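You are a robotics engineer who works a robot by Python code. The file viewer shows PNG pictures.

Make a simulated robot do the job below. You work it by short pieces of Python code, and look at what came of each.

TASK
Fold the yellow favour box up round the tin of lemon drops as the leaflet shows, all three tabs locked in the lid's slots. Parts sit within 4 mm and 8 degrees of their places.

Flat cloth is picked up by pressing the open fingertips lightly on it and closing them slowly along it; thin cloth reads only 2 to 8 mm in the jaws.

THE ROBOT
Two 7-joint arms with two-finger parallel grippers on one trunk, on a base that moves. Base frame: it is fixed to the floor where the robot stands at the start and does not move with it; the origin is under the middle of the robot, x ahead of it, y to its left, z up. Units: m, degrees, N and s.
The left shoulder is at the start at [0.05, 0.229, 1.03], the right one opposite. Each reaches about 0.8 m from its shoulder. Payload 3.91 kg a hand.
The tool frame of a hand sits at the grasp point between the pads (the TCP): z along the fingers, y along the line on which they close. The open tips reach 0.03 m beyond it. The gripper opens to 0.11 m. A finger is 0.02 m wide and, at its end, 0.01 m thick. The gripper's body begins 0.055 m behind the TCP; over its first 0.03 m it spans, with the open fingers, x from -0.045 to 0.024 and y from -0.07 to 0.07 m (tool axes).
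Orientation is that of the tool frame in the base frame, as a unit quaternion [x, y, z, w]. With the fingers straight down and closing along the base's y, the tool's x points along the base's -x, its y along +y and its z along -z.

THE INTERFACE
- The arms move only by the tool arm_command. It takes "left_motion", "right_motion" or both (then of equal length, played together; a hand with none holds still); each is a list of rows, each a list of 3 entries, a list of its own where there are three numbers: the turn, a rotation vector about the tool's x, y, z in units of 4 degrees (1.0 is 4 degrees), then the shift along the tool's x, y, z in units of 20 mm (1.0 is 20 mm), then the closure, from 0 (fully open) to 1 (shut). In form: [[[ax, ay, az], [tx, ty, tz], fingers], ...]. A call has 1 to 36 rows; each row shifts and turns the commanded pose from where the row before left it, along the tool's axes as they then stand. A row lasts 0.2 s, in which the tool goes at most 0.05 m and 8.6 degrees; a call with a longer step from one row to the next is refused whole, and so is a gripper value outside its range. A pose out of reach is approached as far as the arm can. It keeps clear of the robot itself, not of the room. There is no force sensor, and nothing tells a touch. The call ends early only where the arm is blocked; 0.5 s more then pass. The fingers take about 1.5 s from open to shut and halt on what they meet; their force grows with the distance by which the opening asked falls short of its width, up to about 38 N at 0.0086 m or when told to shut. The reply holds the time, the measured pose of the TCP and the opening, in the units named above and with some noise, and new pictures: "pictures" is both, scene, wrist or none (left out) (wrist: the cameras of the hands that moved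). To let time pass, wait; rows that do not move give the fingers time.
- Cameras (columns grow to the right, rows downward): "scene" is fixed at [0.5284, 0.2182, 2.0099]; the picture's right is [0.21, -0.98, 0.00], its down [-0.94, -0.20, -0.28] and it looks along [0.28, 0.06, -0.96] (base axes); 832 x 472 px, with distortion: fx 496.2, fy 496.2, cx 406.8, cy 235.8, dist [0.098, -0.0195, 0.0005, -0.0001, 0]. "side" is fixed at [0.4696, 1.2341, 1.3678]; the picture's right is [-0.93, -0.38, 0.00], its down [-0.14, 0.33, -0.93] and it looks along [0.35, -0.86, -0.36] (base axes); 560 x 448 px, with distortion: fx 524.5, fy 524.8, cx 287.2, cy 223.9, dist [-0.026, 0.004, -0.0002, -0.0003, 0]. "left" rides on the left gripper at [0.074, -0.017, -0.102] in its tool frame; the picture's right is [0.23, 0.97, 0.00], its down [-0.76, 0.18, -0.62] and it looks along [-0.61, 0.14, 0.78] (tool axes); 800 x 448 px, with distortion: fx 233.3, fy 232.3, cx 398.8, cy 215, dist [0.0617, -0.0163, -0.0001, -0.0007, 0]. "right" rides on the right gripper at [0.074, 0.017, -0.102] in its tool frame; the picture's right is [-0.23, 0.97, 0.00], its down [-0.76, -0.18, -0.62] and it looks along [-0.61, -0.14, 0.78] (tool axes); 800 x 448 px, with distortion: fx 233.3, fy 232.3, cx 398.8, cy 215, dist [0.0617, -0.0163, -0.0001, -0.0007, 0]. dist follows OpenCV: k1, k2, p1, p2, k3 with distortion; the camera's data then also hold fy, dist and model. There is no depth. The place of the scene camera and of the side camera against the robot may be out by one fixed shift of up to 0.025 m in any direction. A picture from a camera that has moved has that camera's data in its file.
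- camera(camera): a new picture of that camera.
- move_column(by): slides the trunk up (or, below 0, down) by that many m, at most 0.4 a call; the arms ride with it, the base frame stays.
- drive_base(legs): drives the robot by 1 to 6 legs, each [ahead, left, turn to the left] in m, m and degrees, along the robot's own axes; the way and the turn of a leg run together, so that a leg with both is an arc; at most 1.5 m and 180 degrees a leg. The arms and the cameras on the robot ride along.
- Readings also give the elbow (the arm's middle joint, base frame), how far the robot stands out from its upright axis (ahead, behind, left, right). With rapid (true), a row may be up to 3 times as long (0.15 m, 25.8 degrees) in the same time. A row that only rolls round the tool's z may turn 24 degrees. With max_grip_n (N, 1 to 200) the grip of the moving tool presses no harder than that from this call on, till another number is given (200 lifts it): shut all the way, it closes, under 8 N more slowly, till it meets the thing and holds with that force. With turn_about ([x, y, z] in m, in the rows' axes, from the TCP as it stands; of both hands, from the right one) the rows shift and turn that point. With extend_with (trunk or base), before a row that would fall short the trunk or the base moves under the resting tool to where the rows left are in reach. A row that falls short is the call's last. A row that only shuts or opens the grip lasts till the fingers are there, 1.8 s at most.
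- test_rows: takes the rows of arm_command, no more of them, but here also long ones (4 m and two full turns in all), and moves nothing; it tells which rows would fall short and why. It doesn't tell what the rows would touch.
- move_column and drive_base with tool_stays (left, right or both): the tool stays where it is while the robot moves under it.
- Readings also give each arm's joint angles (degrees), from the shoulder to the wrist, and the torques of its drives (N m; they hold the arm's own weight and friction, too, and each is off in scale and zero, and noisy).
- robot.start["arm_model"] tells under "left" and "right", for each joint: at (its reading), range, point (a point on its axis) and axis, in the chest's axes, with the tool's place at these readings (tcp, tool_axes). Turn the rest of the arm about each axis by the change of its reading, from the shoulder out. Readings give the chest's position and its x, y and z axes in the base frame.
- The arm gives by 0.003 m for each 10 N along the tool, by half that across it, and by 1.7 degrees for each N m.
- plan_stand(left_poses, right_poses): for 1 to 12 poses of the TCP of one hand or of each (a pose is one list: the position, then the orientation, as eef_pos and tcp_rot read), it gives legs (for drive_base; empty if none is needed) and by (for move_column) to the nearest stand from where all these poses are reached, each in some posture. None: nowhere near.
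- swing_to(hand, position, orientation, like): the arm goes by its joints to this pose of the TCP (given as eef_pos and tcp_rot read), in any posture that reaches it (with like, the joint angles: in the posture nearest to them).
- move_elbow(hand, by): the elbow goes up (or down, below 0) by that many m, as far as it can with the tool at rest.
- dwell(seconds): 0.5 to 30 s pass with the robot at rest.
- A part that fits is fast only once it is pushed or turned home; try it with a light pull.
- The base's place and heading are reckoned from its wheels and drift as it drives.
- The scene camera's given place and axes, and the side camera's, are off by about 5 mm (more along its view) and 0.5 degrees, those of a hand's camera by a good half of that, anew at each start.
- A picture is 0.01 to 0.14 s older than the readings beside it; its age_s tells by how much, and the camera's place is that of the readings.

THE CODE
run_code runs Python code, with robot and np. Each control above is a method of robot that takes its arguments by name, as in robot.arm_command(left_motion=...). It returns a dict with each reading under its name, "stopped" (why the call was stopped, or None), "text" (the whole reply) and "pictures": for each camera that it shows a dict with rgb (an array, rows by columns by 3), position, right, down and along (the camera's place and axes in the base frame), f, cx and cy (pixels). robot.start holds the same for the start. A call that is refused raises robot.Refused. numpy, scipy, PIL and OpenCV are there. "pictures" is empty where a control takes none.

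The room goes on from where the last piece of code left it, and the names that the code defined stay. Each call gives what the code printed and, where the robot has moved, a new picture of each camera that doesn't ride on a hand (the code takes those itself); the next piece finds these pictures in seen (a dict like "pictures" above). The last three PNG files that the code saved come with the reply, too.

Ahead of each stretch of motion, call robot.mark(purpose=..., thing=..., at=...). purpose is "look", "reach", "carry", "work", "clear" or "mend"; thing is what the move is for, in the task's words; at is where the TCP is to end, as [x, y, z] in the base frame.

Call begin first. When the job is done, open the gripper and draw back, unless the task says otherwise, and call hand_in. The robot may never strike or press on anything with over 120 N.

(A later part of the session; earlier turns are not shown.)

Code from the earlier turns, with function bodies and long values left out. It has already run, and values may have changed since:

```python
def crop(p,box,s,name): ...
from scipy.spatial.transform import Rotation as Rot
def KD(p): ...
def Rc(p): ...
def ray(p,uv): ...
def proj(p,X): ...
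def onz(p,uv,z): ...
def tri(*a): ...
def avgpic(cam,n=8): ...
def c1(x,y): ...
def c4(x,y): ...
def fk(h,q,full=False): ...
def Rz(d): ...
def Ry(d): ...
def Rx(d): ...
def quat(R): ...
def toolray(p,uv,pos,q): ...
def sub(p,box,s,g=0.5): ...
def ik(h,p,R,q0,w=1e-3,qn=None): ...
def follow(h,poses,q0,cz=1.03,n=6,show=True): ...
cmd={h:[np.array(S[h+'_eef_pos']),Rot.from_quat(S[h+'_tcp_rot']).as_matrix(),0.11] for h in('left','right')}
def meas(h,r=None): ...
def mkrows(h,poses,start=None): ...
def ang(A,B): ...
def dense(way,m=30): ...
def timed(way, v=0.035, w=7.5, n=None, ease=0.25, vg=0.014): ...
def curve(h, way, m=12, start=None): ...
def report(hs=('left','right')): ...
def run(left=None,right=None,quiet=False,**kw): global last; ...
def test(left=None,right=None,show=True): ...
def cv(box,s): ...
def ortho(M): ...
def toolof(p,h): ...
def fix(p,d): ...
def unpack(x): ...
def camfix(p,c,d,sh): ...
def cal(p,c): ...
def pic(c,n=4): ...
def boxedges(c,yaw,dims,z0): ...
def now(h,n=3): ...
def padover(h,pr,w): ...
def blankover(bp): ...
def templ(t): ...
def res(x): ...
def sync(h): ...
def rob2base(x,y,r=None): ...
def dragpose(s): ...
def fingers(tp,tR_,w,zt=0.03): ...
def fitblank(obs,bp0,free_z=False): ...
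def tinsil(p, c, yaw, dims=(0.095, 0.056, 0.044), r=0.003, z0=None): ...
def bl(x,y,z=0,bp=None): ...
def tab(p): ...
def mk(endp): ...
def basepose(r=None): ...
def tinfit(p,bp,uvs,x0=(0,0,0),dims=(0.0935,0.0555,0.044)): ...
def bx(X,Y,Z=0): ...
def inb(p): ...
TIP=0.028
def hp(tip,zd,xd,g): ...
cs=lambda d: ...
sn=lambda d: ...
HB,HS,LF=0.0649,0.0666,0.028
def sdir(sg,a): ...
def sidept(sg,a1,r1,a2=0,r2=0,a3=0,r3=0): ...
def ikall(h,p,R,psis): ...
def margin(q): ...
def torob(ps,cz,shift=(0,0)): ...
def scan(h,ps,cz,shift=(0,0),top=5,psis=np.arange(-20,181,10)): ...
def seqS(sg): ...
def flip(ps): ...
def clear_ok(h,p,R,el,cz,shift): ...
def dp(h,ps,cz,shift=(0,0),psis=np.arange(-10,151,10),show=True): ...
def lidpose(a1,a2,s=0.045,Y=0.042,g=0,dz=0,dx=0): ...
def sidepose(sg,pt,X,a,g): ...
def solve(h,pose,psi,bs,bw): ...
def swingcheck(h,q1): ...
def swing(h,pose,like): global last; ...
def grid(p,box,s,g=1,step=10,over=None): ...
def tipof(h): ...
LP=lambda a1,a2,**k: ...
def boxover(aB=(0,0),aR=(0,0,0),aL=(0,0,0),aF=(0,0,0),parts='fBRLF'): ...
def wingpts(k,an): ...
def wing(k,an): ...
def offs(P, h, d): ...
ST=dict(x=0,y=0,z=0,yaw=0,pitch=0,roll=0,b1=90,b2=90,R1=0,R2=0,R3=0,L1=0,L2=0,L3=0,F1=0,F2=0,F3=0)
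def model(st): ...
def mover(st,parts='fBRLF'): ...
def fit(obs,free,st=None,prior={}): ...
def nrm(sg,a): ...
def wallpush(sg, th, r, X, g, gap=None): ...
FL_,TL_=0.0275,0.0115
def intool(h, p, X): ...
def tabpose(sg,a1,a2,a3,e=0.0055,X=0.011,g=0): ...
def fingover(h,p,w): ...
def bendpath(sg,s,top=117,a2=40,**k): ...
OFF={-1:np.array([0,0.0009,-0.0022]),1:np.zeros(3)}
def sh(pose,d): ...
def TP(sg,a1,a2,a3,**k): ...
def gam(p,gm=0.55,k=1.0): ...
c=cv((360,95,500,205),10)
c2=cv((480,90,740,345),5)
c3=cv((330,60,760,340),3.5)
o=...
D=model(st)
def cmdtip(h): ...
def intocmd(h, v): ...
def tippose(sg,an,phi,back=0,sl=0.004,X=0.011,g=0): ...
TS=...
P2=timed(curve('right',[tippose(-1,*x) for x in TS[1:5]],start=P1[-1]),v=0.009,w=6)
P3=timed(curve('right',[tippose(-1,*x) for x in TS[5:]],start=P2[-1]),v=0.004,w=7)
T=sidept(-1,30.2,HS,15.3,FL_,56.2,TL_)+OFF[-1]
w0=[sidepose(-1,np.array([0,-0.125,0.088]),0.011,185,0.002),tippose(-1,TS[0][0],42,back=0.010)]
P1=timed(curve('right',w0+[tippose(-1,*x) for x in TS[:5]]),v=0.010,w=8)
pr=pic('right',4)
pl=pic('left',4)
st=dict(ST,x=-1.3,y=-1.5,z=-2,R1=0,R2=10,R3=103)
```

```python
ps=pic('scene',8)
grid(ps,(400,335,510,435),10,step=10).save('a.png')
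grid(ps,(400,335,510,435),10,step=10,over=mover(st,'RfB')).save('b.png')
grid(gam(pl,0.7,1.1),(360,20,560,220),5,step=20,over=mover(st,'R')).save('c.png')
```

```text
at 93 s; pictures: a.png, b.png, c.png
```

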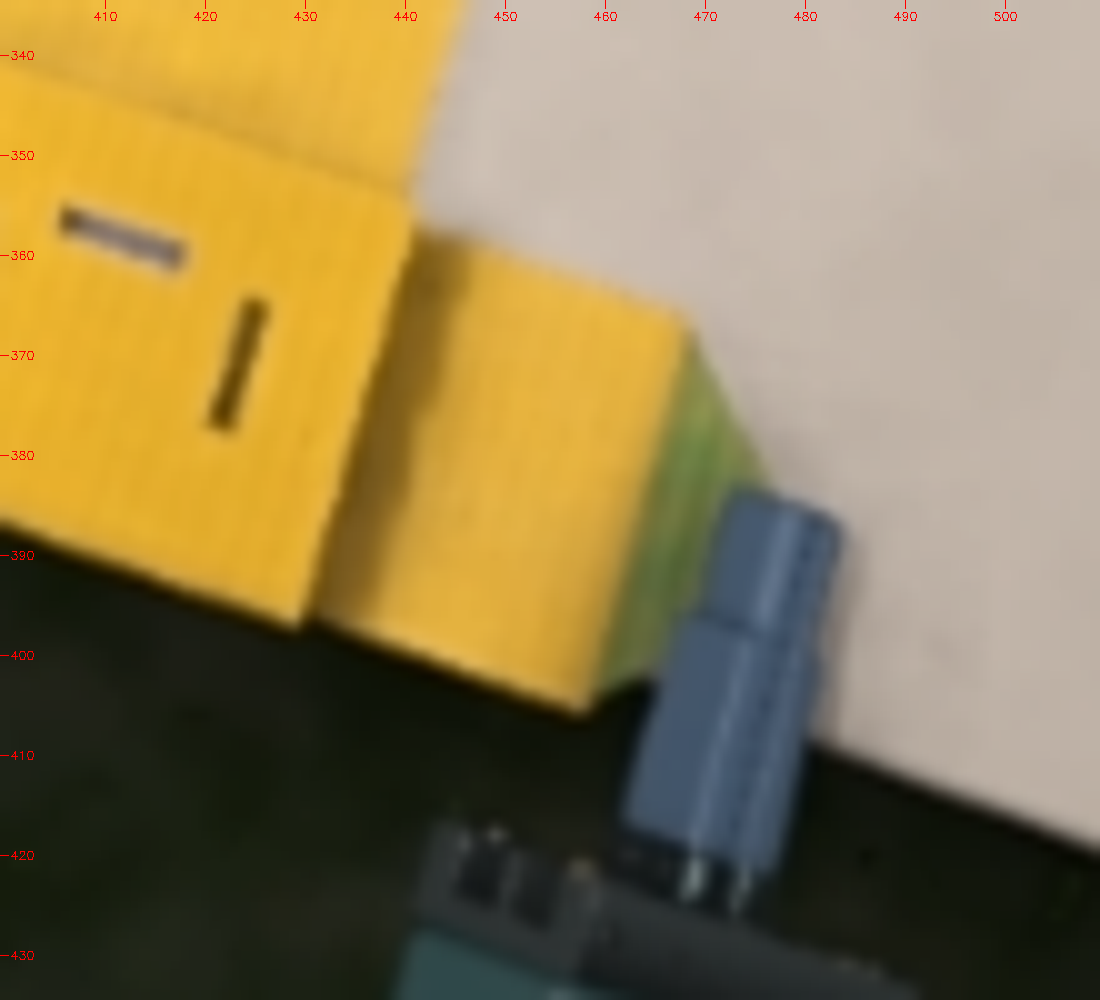

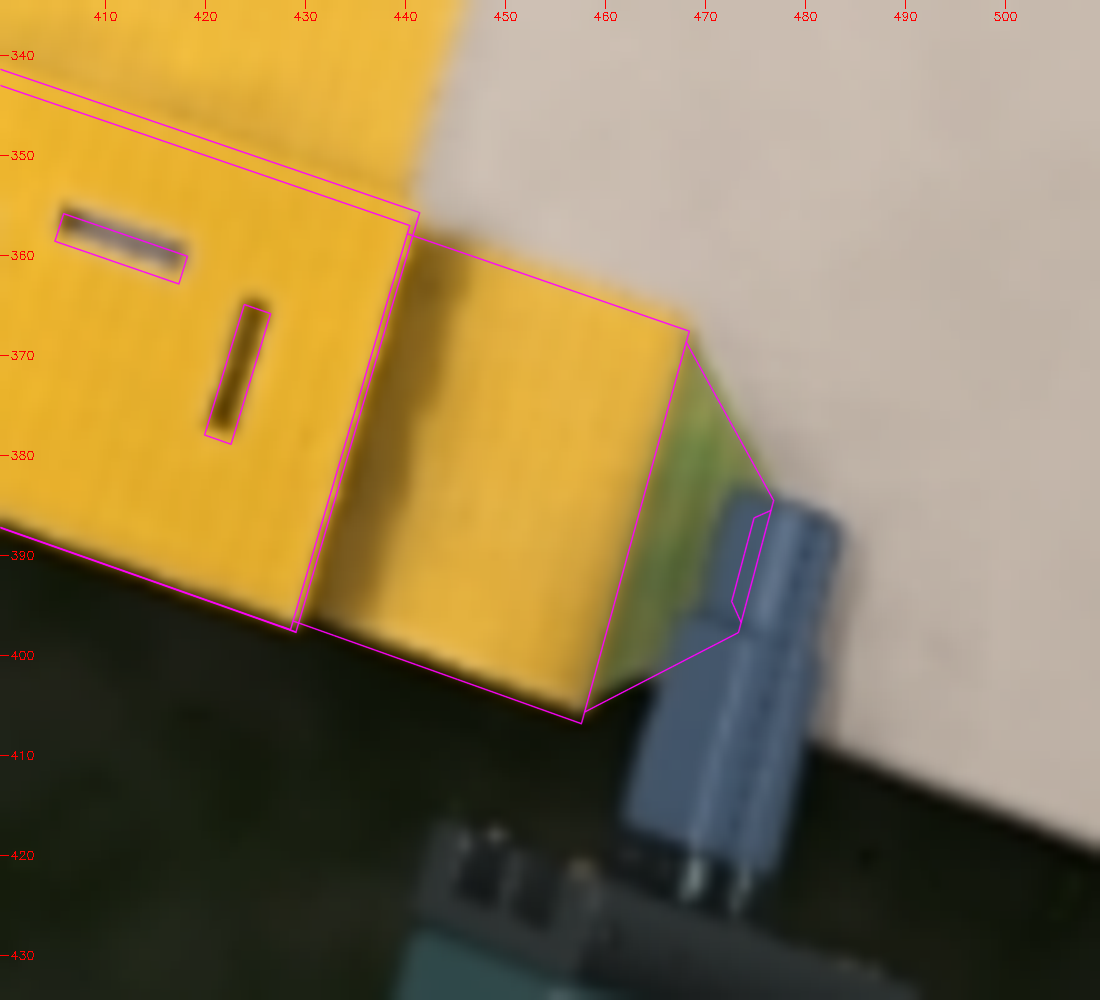

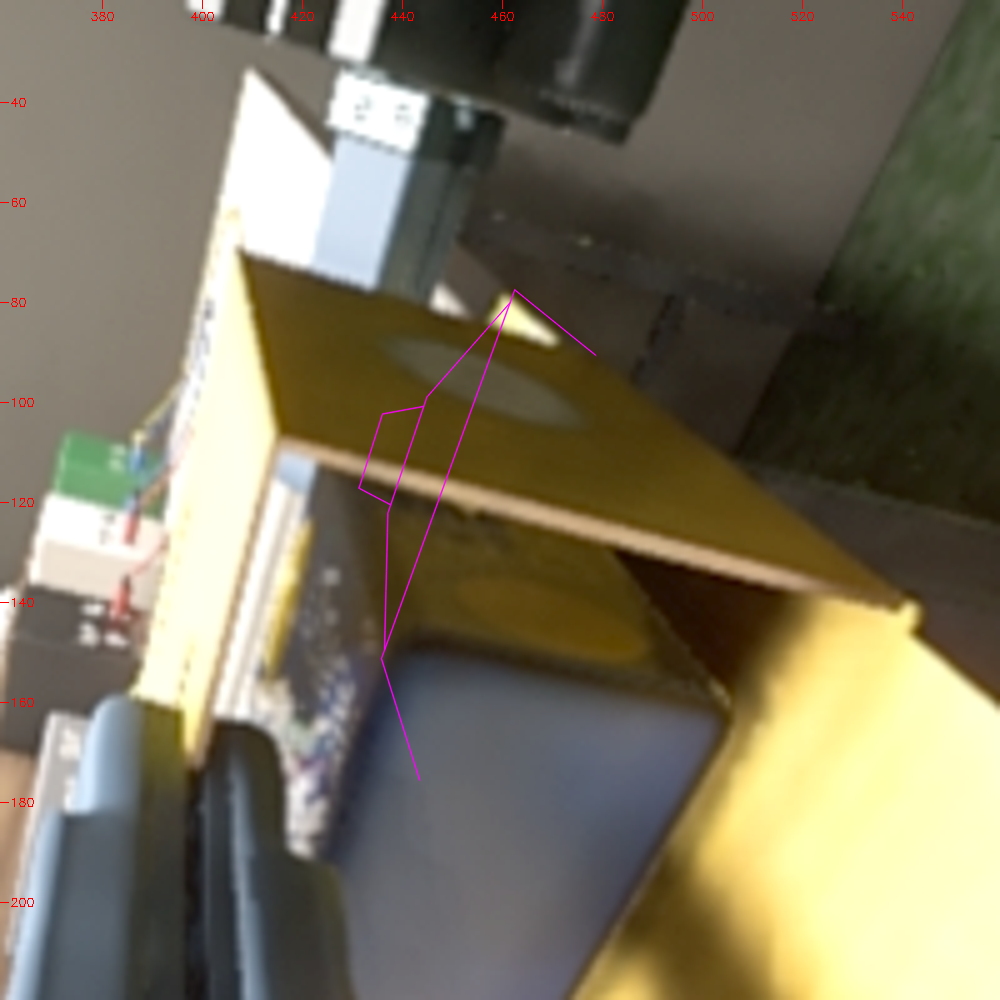

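```python
P3=timed(curve('right',[tippose(-1,*x) for x in TS[5:]]),v=0.004,w=7)
up=[tippose(-1,(0,0,125),88,back=0.001),tippose(-1,(3,4,95),84,back=0.001),tippose(-1,(15,8,88),76,back=0.002,sl=0),tippose(-1,(27,14,85),66,back=0.005,sl=-0.006),sidepose(-1,np.array([0,-0.168,0.060]),0.011,240,0)]
P4=timed(curve('right',up,start=P3[-1]),v=0.012,w=7)
print(len(P3),len(P4));test(right=P3+P4)
robot.mark(purpose='work',thing='right tab of the favour box',at=P3[-1][0].tolist())
run(right=P3)
pp=pic('right',2)
robot.mark(purpose='reach',thing='right flap of the favour box',at=P4[-1][0].tolist())
run(right=P4)
pr=pic('right',6)
grid(gam(pp,0.9,1),(250,60,600,300),4,step=20).save('a.png')
grid(gam(pr,0.8,1),(200,100,480,300),5,step=20).save('b.png')
```

```text
9 9
every row is in reach
t 95.1 rows 9 chest [0.0528, 0.3318, 1.0283]
right p [0.5532 0.0888 0.8674] dev mm [-1.4  0.3  1.2] deg [-0.   0.   0.1] grip 0.0001 
   q [82.3, 49.9, -115.6, 122.4, -27.2, -79.3, -66.4] tq [11.03, 0.99, 4.88, 3.06, -0.67, -0.35, -0.01] elb [0.2675, -0.1477, 0.9925]
t 97.2 rows 9 chest [0.0528, 0.3318, 1.0285]
right p [0.5507 0.0607 0.912 ] dev mm [-1.2 -1.4  0. ] deg [-0.1 -0.1  0. ] grip 0.0001 
   q [82.0, 59.0, -106.5, 127.2, -23.2, -71.9, -43.6] tq [9.7, 1.06, 5.19, 3.09, -0.8, -0.27, -0.03] elb [0.2219, -0.1737, 1.0005]
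at 97 s; pictures: scene, side, a.png, b.png
```

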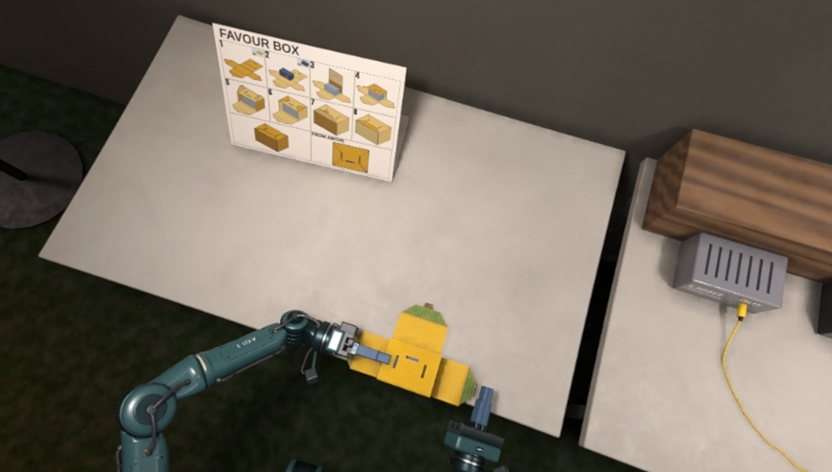

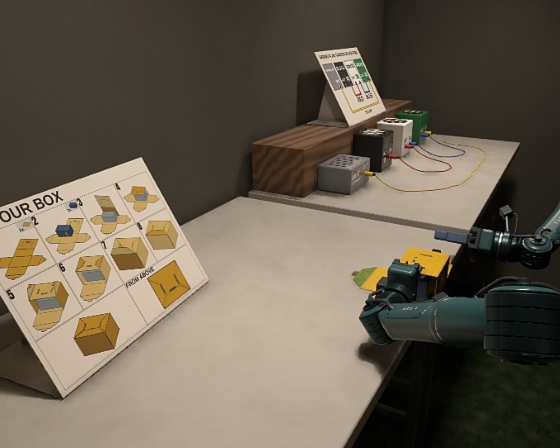

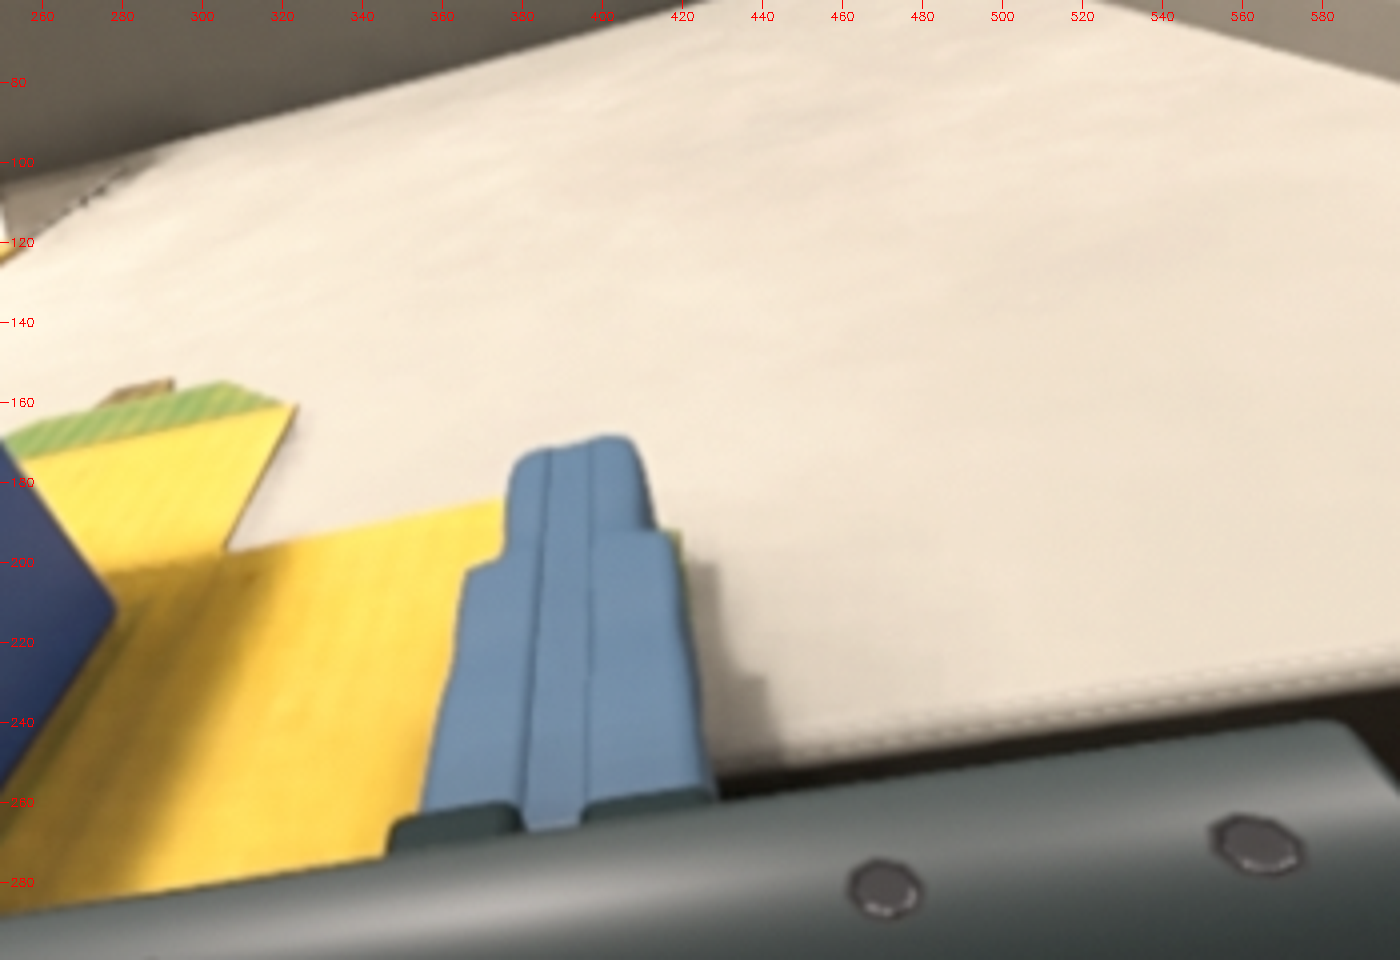

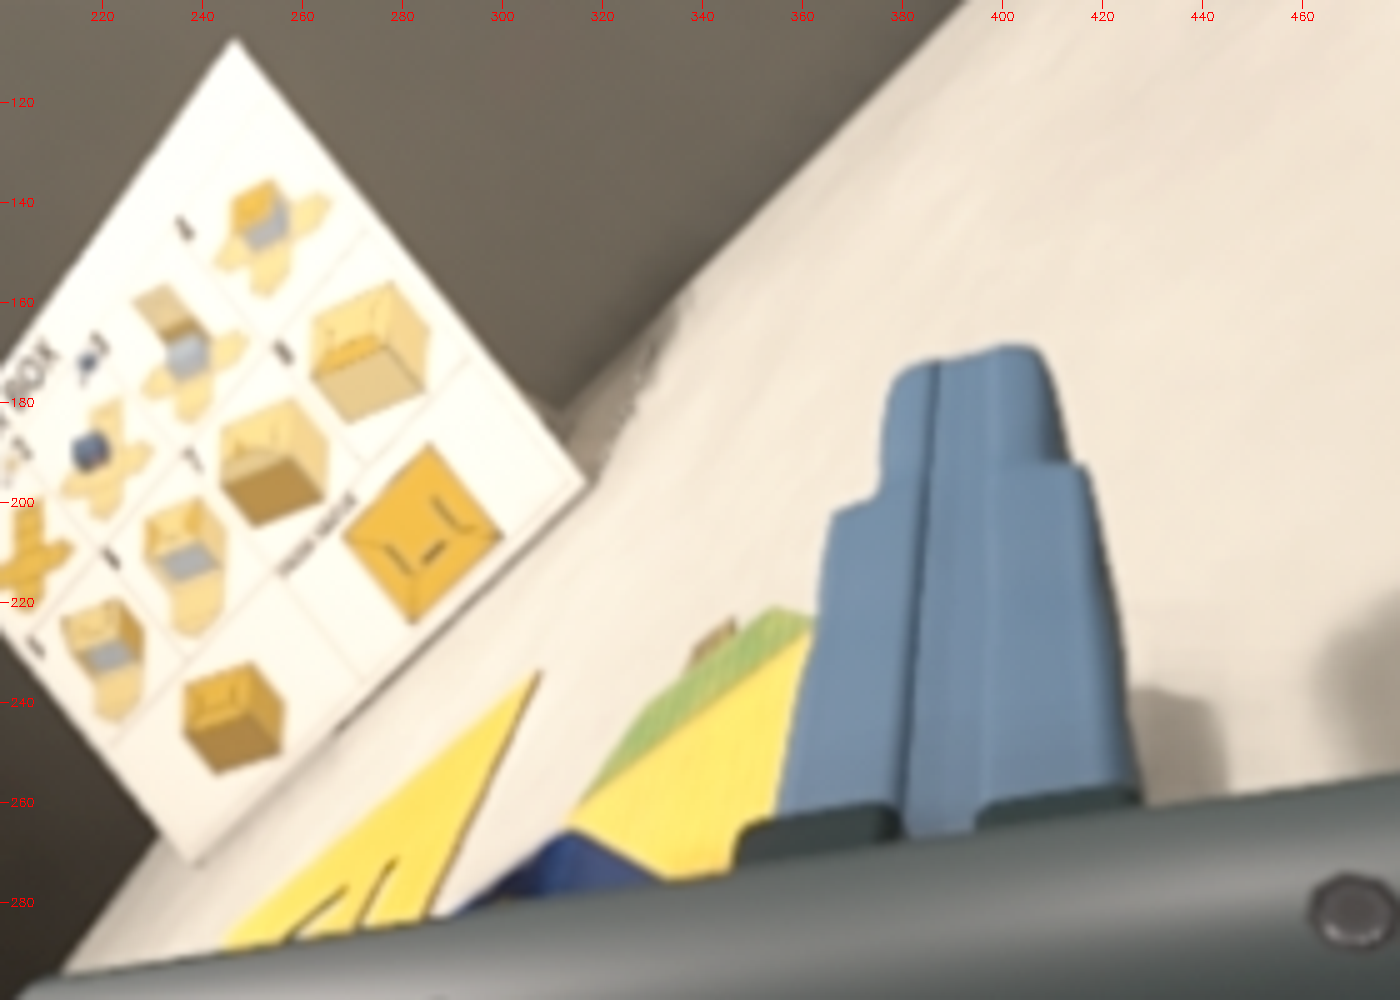

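```python
ps=pic('scene',8);pl=pic('left',6)
st=dict(ST,x=0.8,y=-1.5,z=-2,R1=12,R2=10,R3=90)
grid(ps,(400,335,510,435),10,step=10).save('a.png')
grid(ps,(400,335,510,435),10,step=10,over=mover(st,'RfB')).save('b.png')
grid(gam(pl,0.7,1.1),(360,20,560,220),5,step=20,over=mover(dict(st,x=0),'R')).save('c.png')
```

```text
at 97 s; pictures: a.png, b.png, c.png
```

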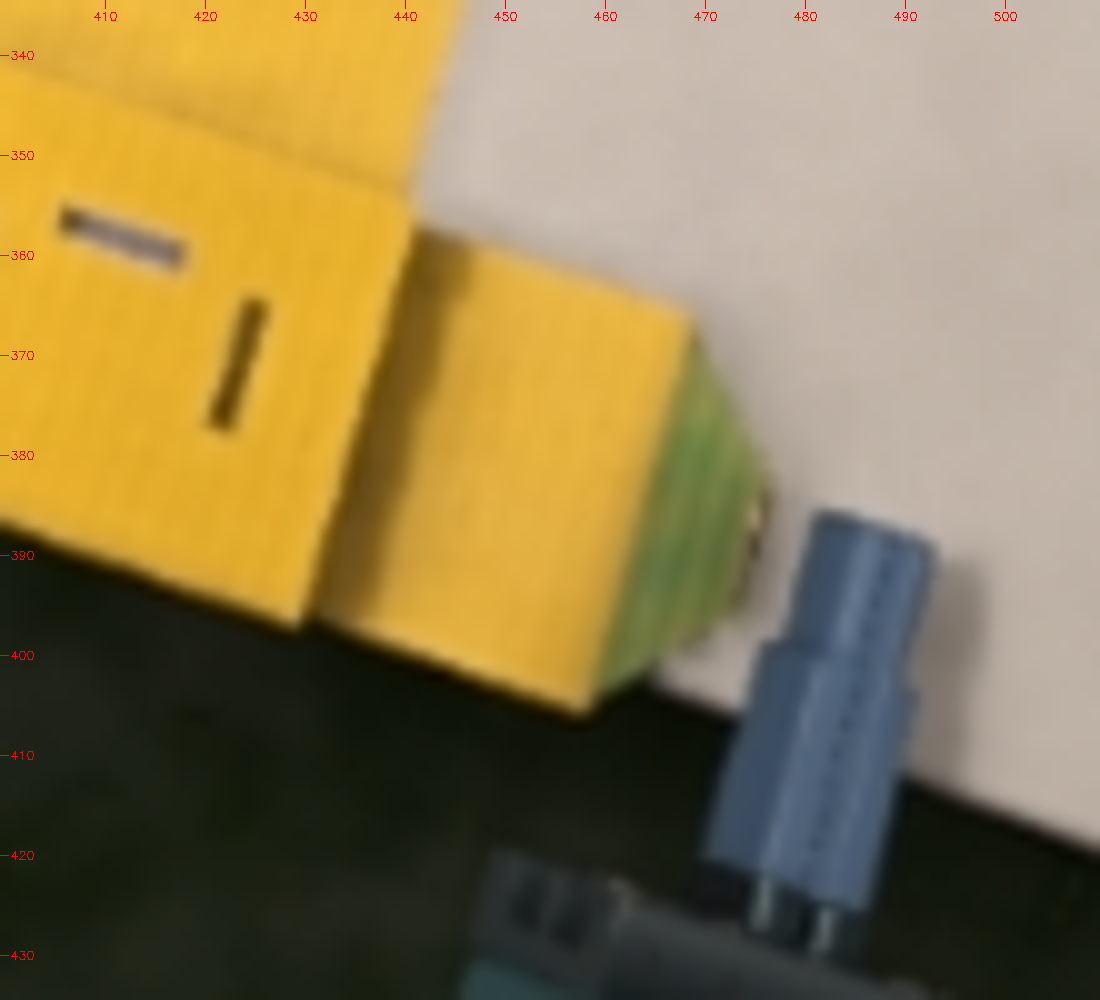

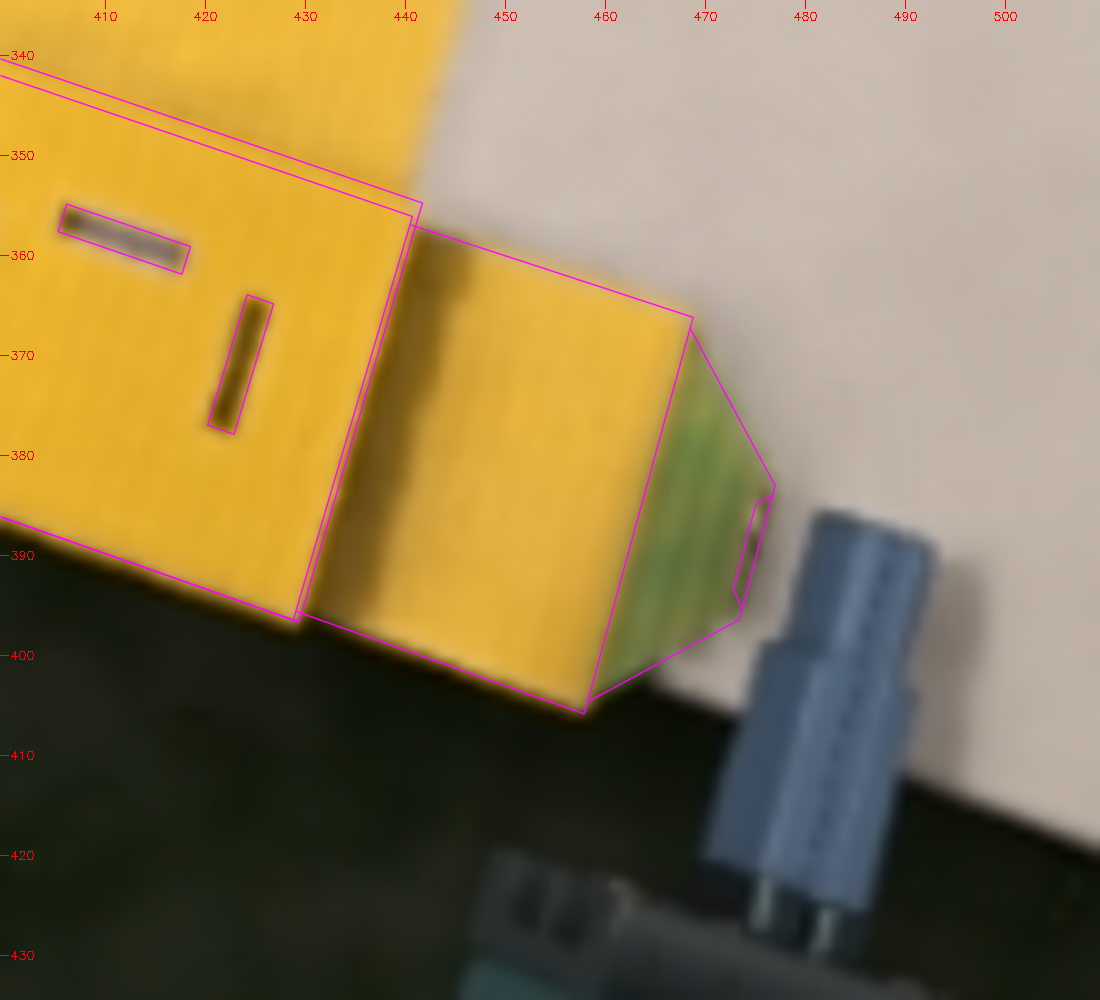

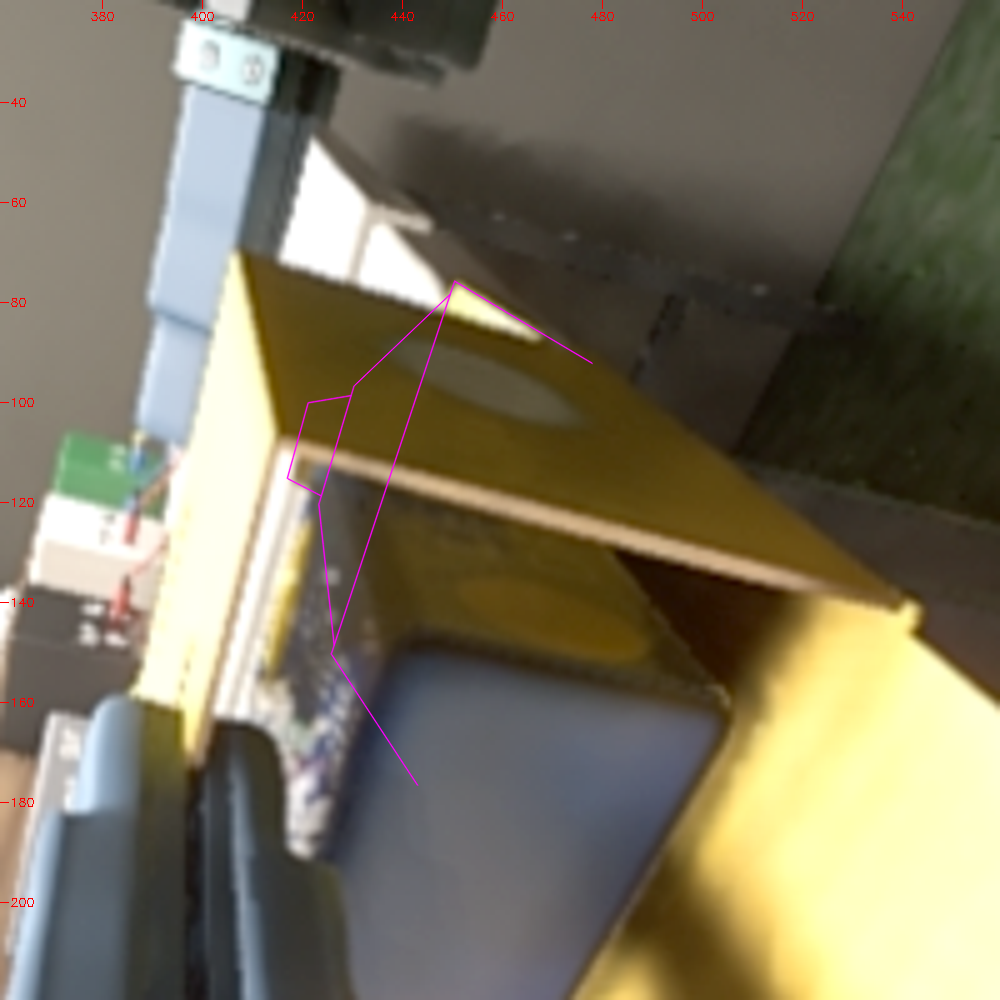

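```python
P=timed(curve('right',[sidepose(-1,np.array([0,-0.176,0.026]),0.018,308,0)]),v=0.012,w=8)
test(right=P)
robot.mark(purpose='reach',thing='right flap of the favour box',at=P[-1][0].tolist())
run(right=P)
pr=pic('right',8)
grid(gam(pr,0.9,1),(200,100,480,300),5,step=20).save('a.png')
```

```text
every row is in reach
t 99.9 rows 11 chest [0.0524, 0.3344, 1.0275]
right p [0.5562 0.0536 0.8783] dev mm [-1.9  0.2  0.3] deg [-0.3  0.1  0. ] grip 0.0001 
   q [91.6, 54.3, -123.8, 122.9, -26.3, -74.6, -99.8] tq [10.95, -0.36, 5.21, 2.15, -0.56, -0.49, 0.08] elb [0.2443, -0.1597, 1.0219]
at 100 s; pictures: scene, side, a.png
```

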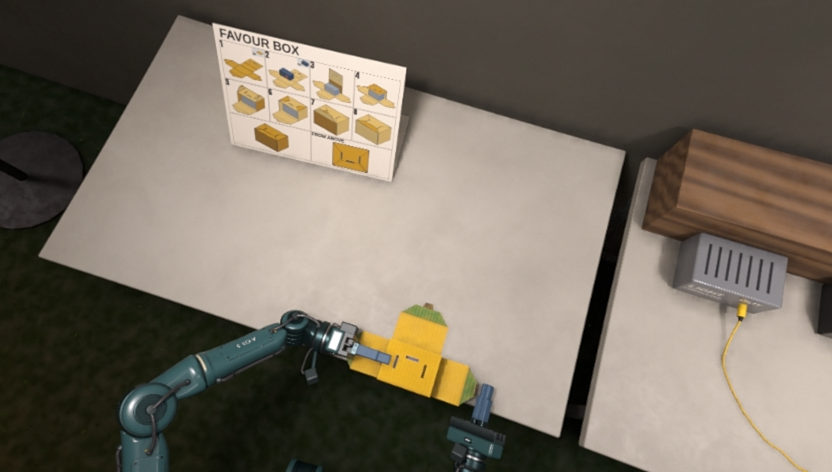

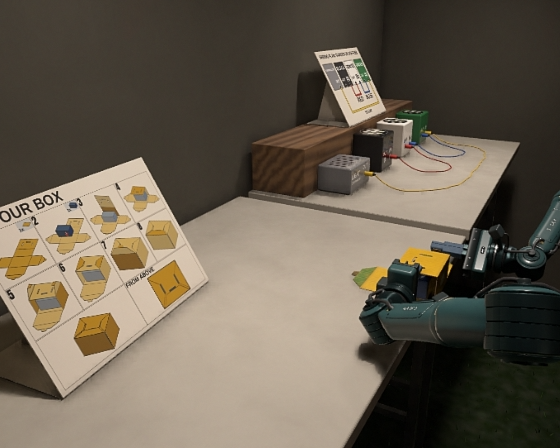

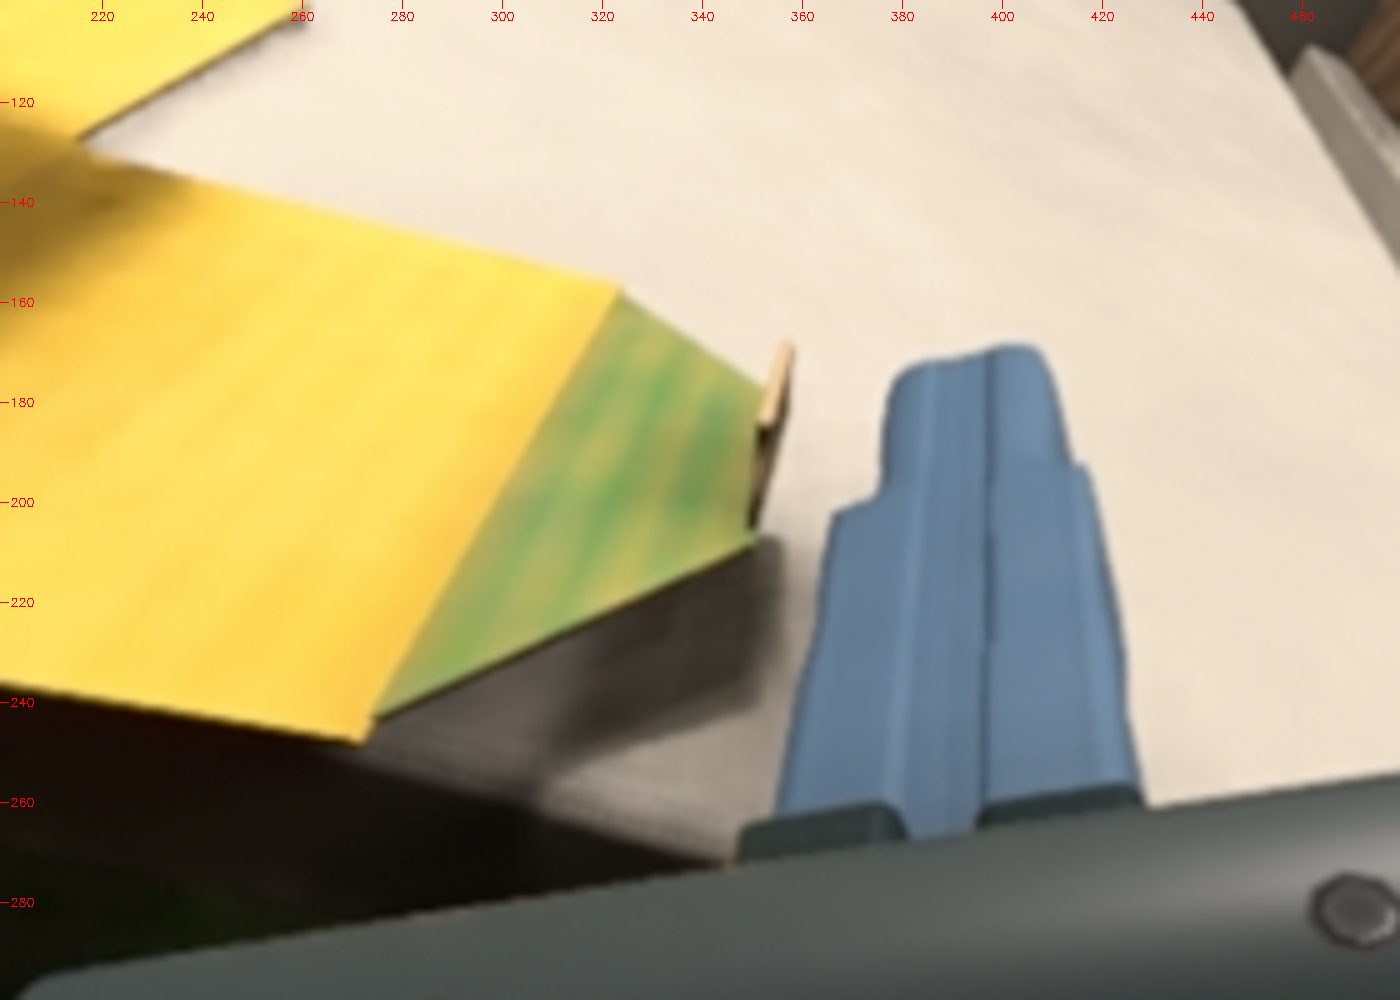

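```python
c=cv((200,100,480,300),5)
o={'Rf-':c(758,541),'Rb-':c(754,527),'Rw+':c(624,288),'Rw-':c(366,741),'Rr-':c(374,717),'Rt-':c(767,424),'Rt+':c(789,342),'Fh-':c(78,139),'Fw-':c(306,8)}
st=fit([(pr,o)],['x','y','z','R1','R2','R3','yaw'],dict(ST,R1=12,R2=10,R3=80),prior={'x':(0,3),'y':(0,3),'z':(-1.5,1.5),'yaw':(0,1)})
D=model(st)
for k in o: print(k,intool('right',pr,D[k]).round(1),intocmd('right',intool('right',pr,D[k])).round(1),(proj(pr,[D[k]])[0]-o[k]).round(1))
grid(gam(pr,0.9,1),(260,140,400,260),9,step=10,over=mover(st,'RF')).save('a.png')
```

```text
rms 0.47 x=-0.4±0.5 y=-2.7±0.2 z=-3.3±0.4 R1=9.1±0.5 R2=13.5±1.0 R3=83.4±2.0 yaw=0.4±0.1
Rf- [  8.  -22.3  -2.9] [ -12.9 -153.5   18.6] [-0.7  0.3]
Rb- [  8.  -22.3  -0.7] [ -10.7 -153.5   18.6] [0.8 0.6]
Rw+ [ 15.7 -49.   55. ] [  45.  -127.7    8.2] [-0.4  0.4]
Rw- [ 15.2 -48.7 -32. ] [ -42.  -128.2    8. ] [-0.4 -0.4]
Rr- [ 15.2 -48.7 -29.5] [ -39.5 -128.2    8. ] [0.6 0.1]
Rt- [ 18.7 -18.    2.5] [  -7.5 -150.3   29.6] [-0.1 -0.3]
Rt+ [ 18.8 -18.   20.7] [  10.7 -150.2   29.7] [ 0.2 -0.5]
Fh- [  49.3 -108.8   56.5] [ 46.5 -59.9  -2.2] [-0.5 -0.4]
Fw- [  49.6 -109.   123.1] [113.1 -59.6  -2. ] [0.5 0.3]
at 100 s; pictures: a.png
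```

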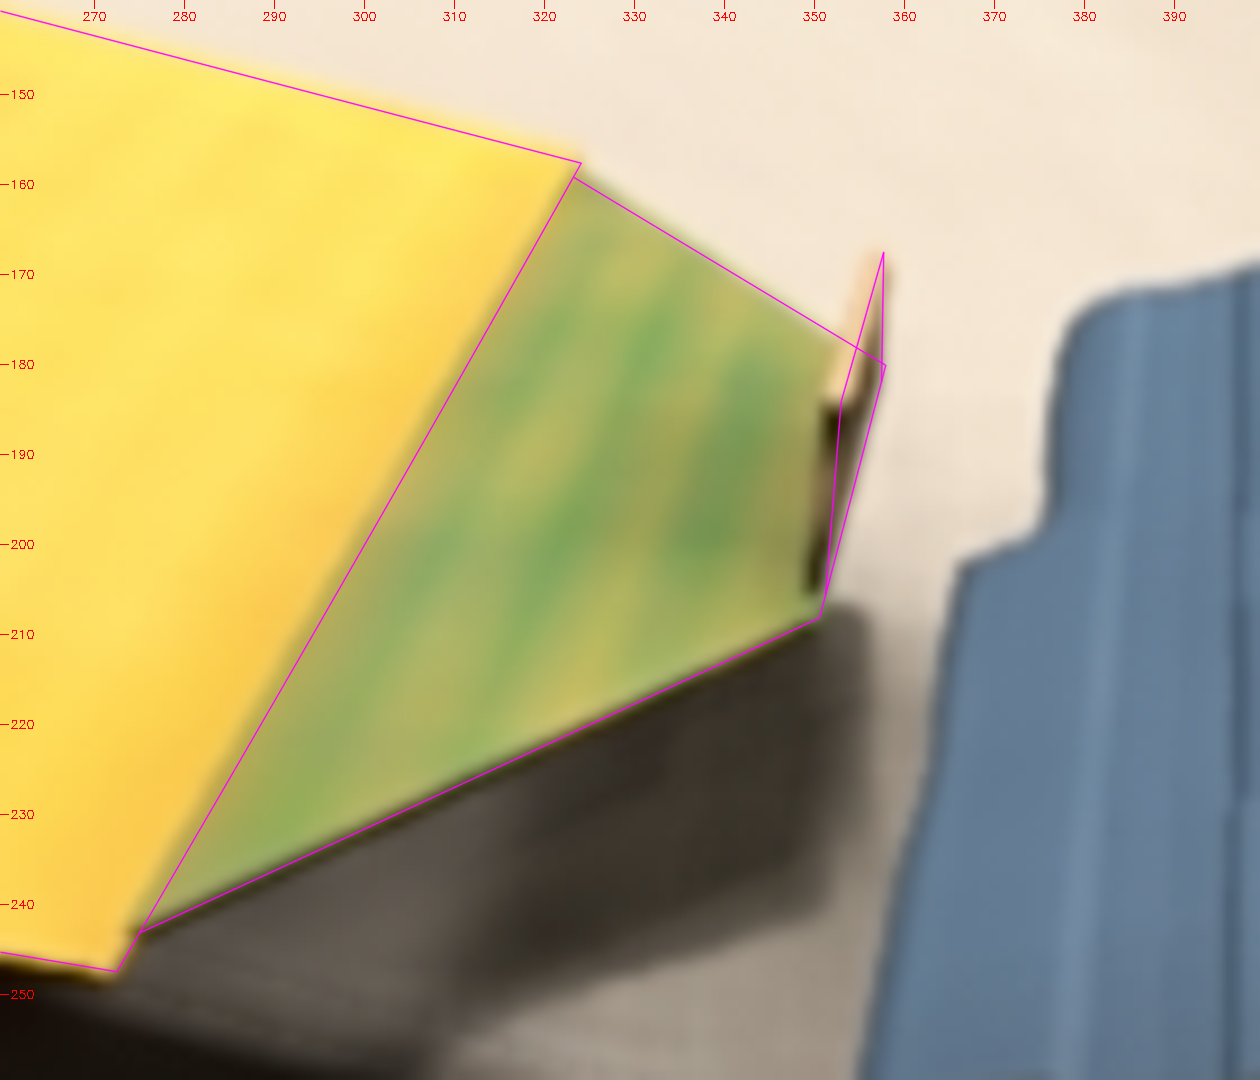

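```python
def clearance(P,sg,an,show=True):
    # least distance of the tab's tip, the crease and the table from the shut fingers' section, per row
    out=[]
    for p,R,g in P:
        d=[]
        for pt in [sidept(sg,an[0],HS,an[1],FL_*f) for f in(0,.33,.66,1)]+[sidept(sg,an[0],HS,an[1],FL_,an[2],TL_*f) for f in(.5,1)]:
            v=(bx(*(pt+OFF[sg]))-p)@R*1000;d.append(np.hypot(max(abs(v[0])-10,0),max(abs(v[1])-15-g*500,0)))
        low=min(inb(p+R@[sx*.01,sy*(.015+g/2),0])[2] for sx in(1,-1) for sy in(1,-1))*1000+2.3
        out.append((round(min(d),1),round(low,1)))
    if show: print(*[f'{a}/{b}' for a,b in out])
    return out
OFF[-1]=np.array([0,-0.0008,-0.0018])
an0=(9.1,13.5,83.4)
TS2=[(an0,66),((3,14,92),62),((0,9,105),62),((0,2,122),68),((0,0,143),80),((0,0,166),90)]
w0=[sidepose(-1,np.array([0,-0.171,0.044]),0.013,272,0),tippose(-1,an0,68,back=0.006,sl=0.002)]
P1=timed(curve('right',w0+[tippose(-1,*x) for x in TS2[:2]]),v=0.010,w=8)
P2=timed(curve('right',[tippose(-1,*x) for x in TS2[2:]],start=P1[-1]),v=0.0045,w=7)
up=[tippose(-1,(0,0,130),90,back=0.001),tippose(-1,(4,8,98),92,back=0.002),tippose(-1,(9,13,90),98,back=0.007,sl=-0.004),sidepose(-1,np.array([0,-0.172,0.039]),0.016,296,0),sidepose(-1,np.array([0,-0.178,0.022]),0.02,312,0)]
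P3=timed(curve('right',up,start=P2[-1]),v=0.011,w=7.5)
print(len(P1),len(P2),len(P3));clearance(P1+P2,-1,an0);clearance(P3,-1,(9,13,92));r=test(right=P1+P2+P3)
```

```text
12 8 11
7.1/12.5 8.4/16.3 10.5/22.0 11.2/27.5 9.8/32.3 7.4/36.0 6.9/36.0 8.3/35.1 6.7/34.0 0.0/26.1 0.0/20.1 0.0/18.3 0.0/17.1 0.0/13.8 0.0/9.5 0.0/7.2 0.0/6.5 0.0/5.6 0.0/4.3 0.0/3.9
0.0/5.6 0.0/11.3 0.0/20.7 0.0/30.4 7.5/37.7 2.3/34.0 8.5/28.8 10.9/22.5 9.6/14.6 7.8/8.8 7.4/6.8
every row is in reach
at 100 s; pictures: scene, side
```

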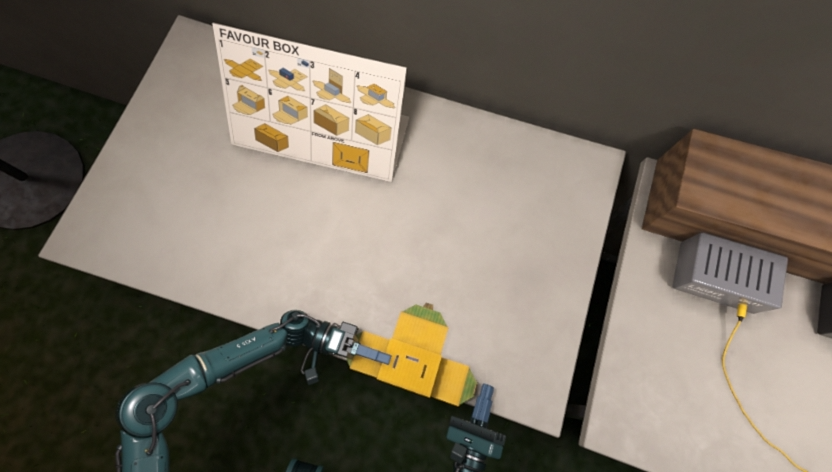

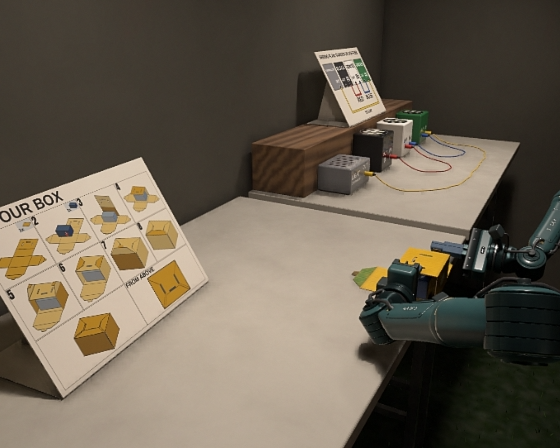

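```python
def timed2(segs,start,w=8):
    # one flowing path out of stretches with their own speeds: segs=[(ways,v),...]
    W=curve(None,sum([s[0] for s in segs],[]),m=12,start=start);D=dense(W,3)
    ends=[s[0][-1] for s in segs];idx=[];j0=0
    for e in ends:
        j=j0+int(np.argmin([np.linalg.norm(d[0]-e[0])+ang(d[1],e[1])*1e-3 for d in D[j0:]]));idx.append(j);j0=j
    vs=np.array([segs[min(np.searchsorted(idx,i,side='left'),len(segs)-1)][1] for i in range(1,len(D))])
    c=np.array([0]+[max(np.linalg.norm(b[0]-a[0])/v,ang(a[1],b[1])/w,abs(a[2]-b[2])/0.014,1e-6) for a,b,v in zip(D[:-1],D[1:],vs)]).cumsum()
    T=c[-1];n=max(1,int(np.ceil(T+min(1.5,T))));k=min(max(n-T,0),n/2,2.5);t=np.linspace(0,n,2001)
    vel=np.minimum(1,np.minimum(t,n-t)/k+1e-6) if k>0.05 else np.ones_like(t)
    s=np.cumsum(vel);s=(s-s[0])/(s[-1]-s[0])*T;out=[]
    for i in range(1,n+1):
        x=np.interp(i,t,s);j=max(min(np.searchsorted(c,x,side='left'),len(D)-1),1);f=np.clip((x-c[j-1])/(c[j]-c[j-1]),0,1)
        a,b=D[j-1],D[j];out.append((a[0]+(b[0]-a[0])*f,a[1]@Rot.from_rotvec(Rot.from_matrix(a[1].T@b[1]).as_rotvec()*f).as_matrix(),a[2]+(b[2]-a[2])*f))
    return out
P1=timed2([(w0,0.010),([tippose(-1,*x) for x in TS2[:2]],0.007),([tippose(-1,*x) for x in TS2[2:]],0.0045)],tuple(cmd['right']))
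up[3]=sidepose(-1,np.array([0,-0.174,0.043]),0.016,296,0)
P3=timed(curve('right',up,start=P1[-1]),v=0.011,w=7.5)
clearance(P1,-1,an0);clearance(P3,-1,(9,13,92))
robot.mark(purpose='work',thing='right tab of the favour box',at=P1[-1][0].tolist())
run(right=P1)
robot.mark(purpose='reach',thing='right flap of the favour box',at=P3[-1][0].tolist())
run(right=P3)
pr=pic('right',8)
grid(gam(pr,0.9,1),(200,100,480,300),5,step=20).save('a.png')
```

```text
7.1/12.5 8.5/16.6 10.6/22.6 11.2/28.2 9.4/33.0 7.1/36.6 7.4/35.8 8.2/34.8 4.9/32.6 0.0/25.9 0.0/18.7 0.0/14.0 0.0/9.7 0.0/7.3 0.0/6.4 0.0/5.3 0.0/4.3 0.0/3.9
0.0/5.7 0.0/11.5 0.0/21.2 0.5/31.2 7.3/37.5 3.7/34.9 12.3/31.5 14.1/25.8 10.6/15.8 7.9/9.0 7.4/6.8
t 103.7 rows 18 chest [0.0533, 0.3319, 1.0303]
right p [0.5539 0.0902 0.8636] dev mm [-0.8  0.7  0. ] deg [-0.1 -0.2 -0. ] grip 0.0001 
   q [80.8, 49.5, -114.9, 121.7, -28.3, -79.4, -66.5] tq [10.97, 0.56, 4.78, 2.87, -0.61, -0.57, 0.01] elb [0.2656, -0.1465, 0.9885]
t 106.4 rows 11 chest [0.0533, 0.3318, 1.0299]
right p [0.5591 0.0512 0.8753] dev mm [-0.7  0.   1.3] deg [ 0.1 -0.1 -0. ] grip 0.0001 
   q [90.5, 54.3, -123.5, 121.8, -27.3, -74.1, -102.8] tq [10.69, -0.16, 4.98, 2.44, -0.76, -0.59, 0.03] elb [0.2439, -0.1604, 1.0219]
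at 106 s; pictures: scene, side, a.png
```

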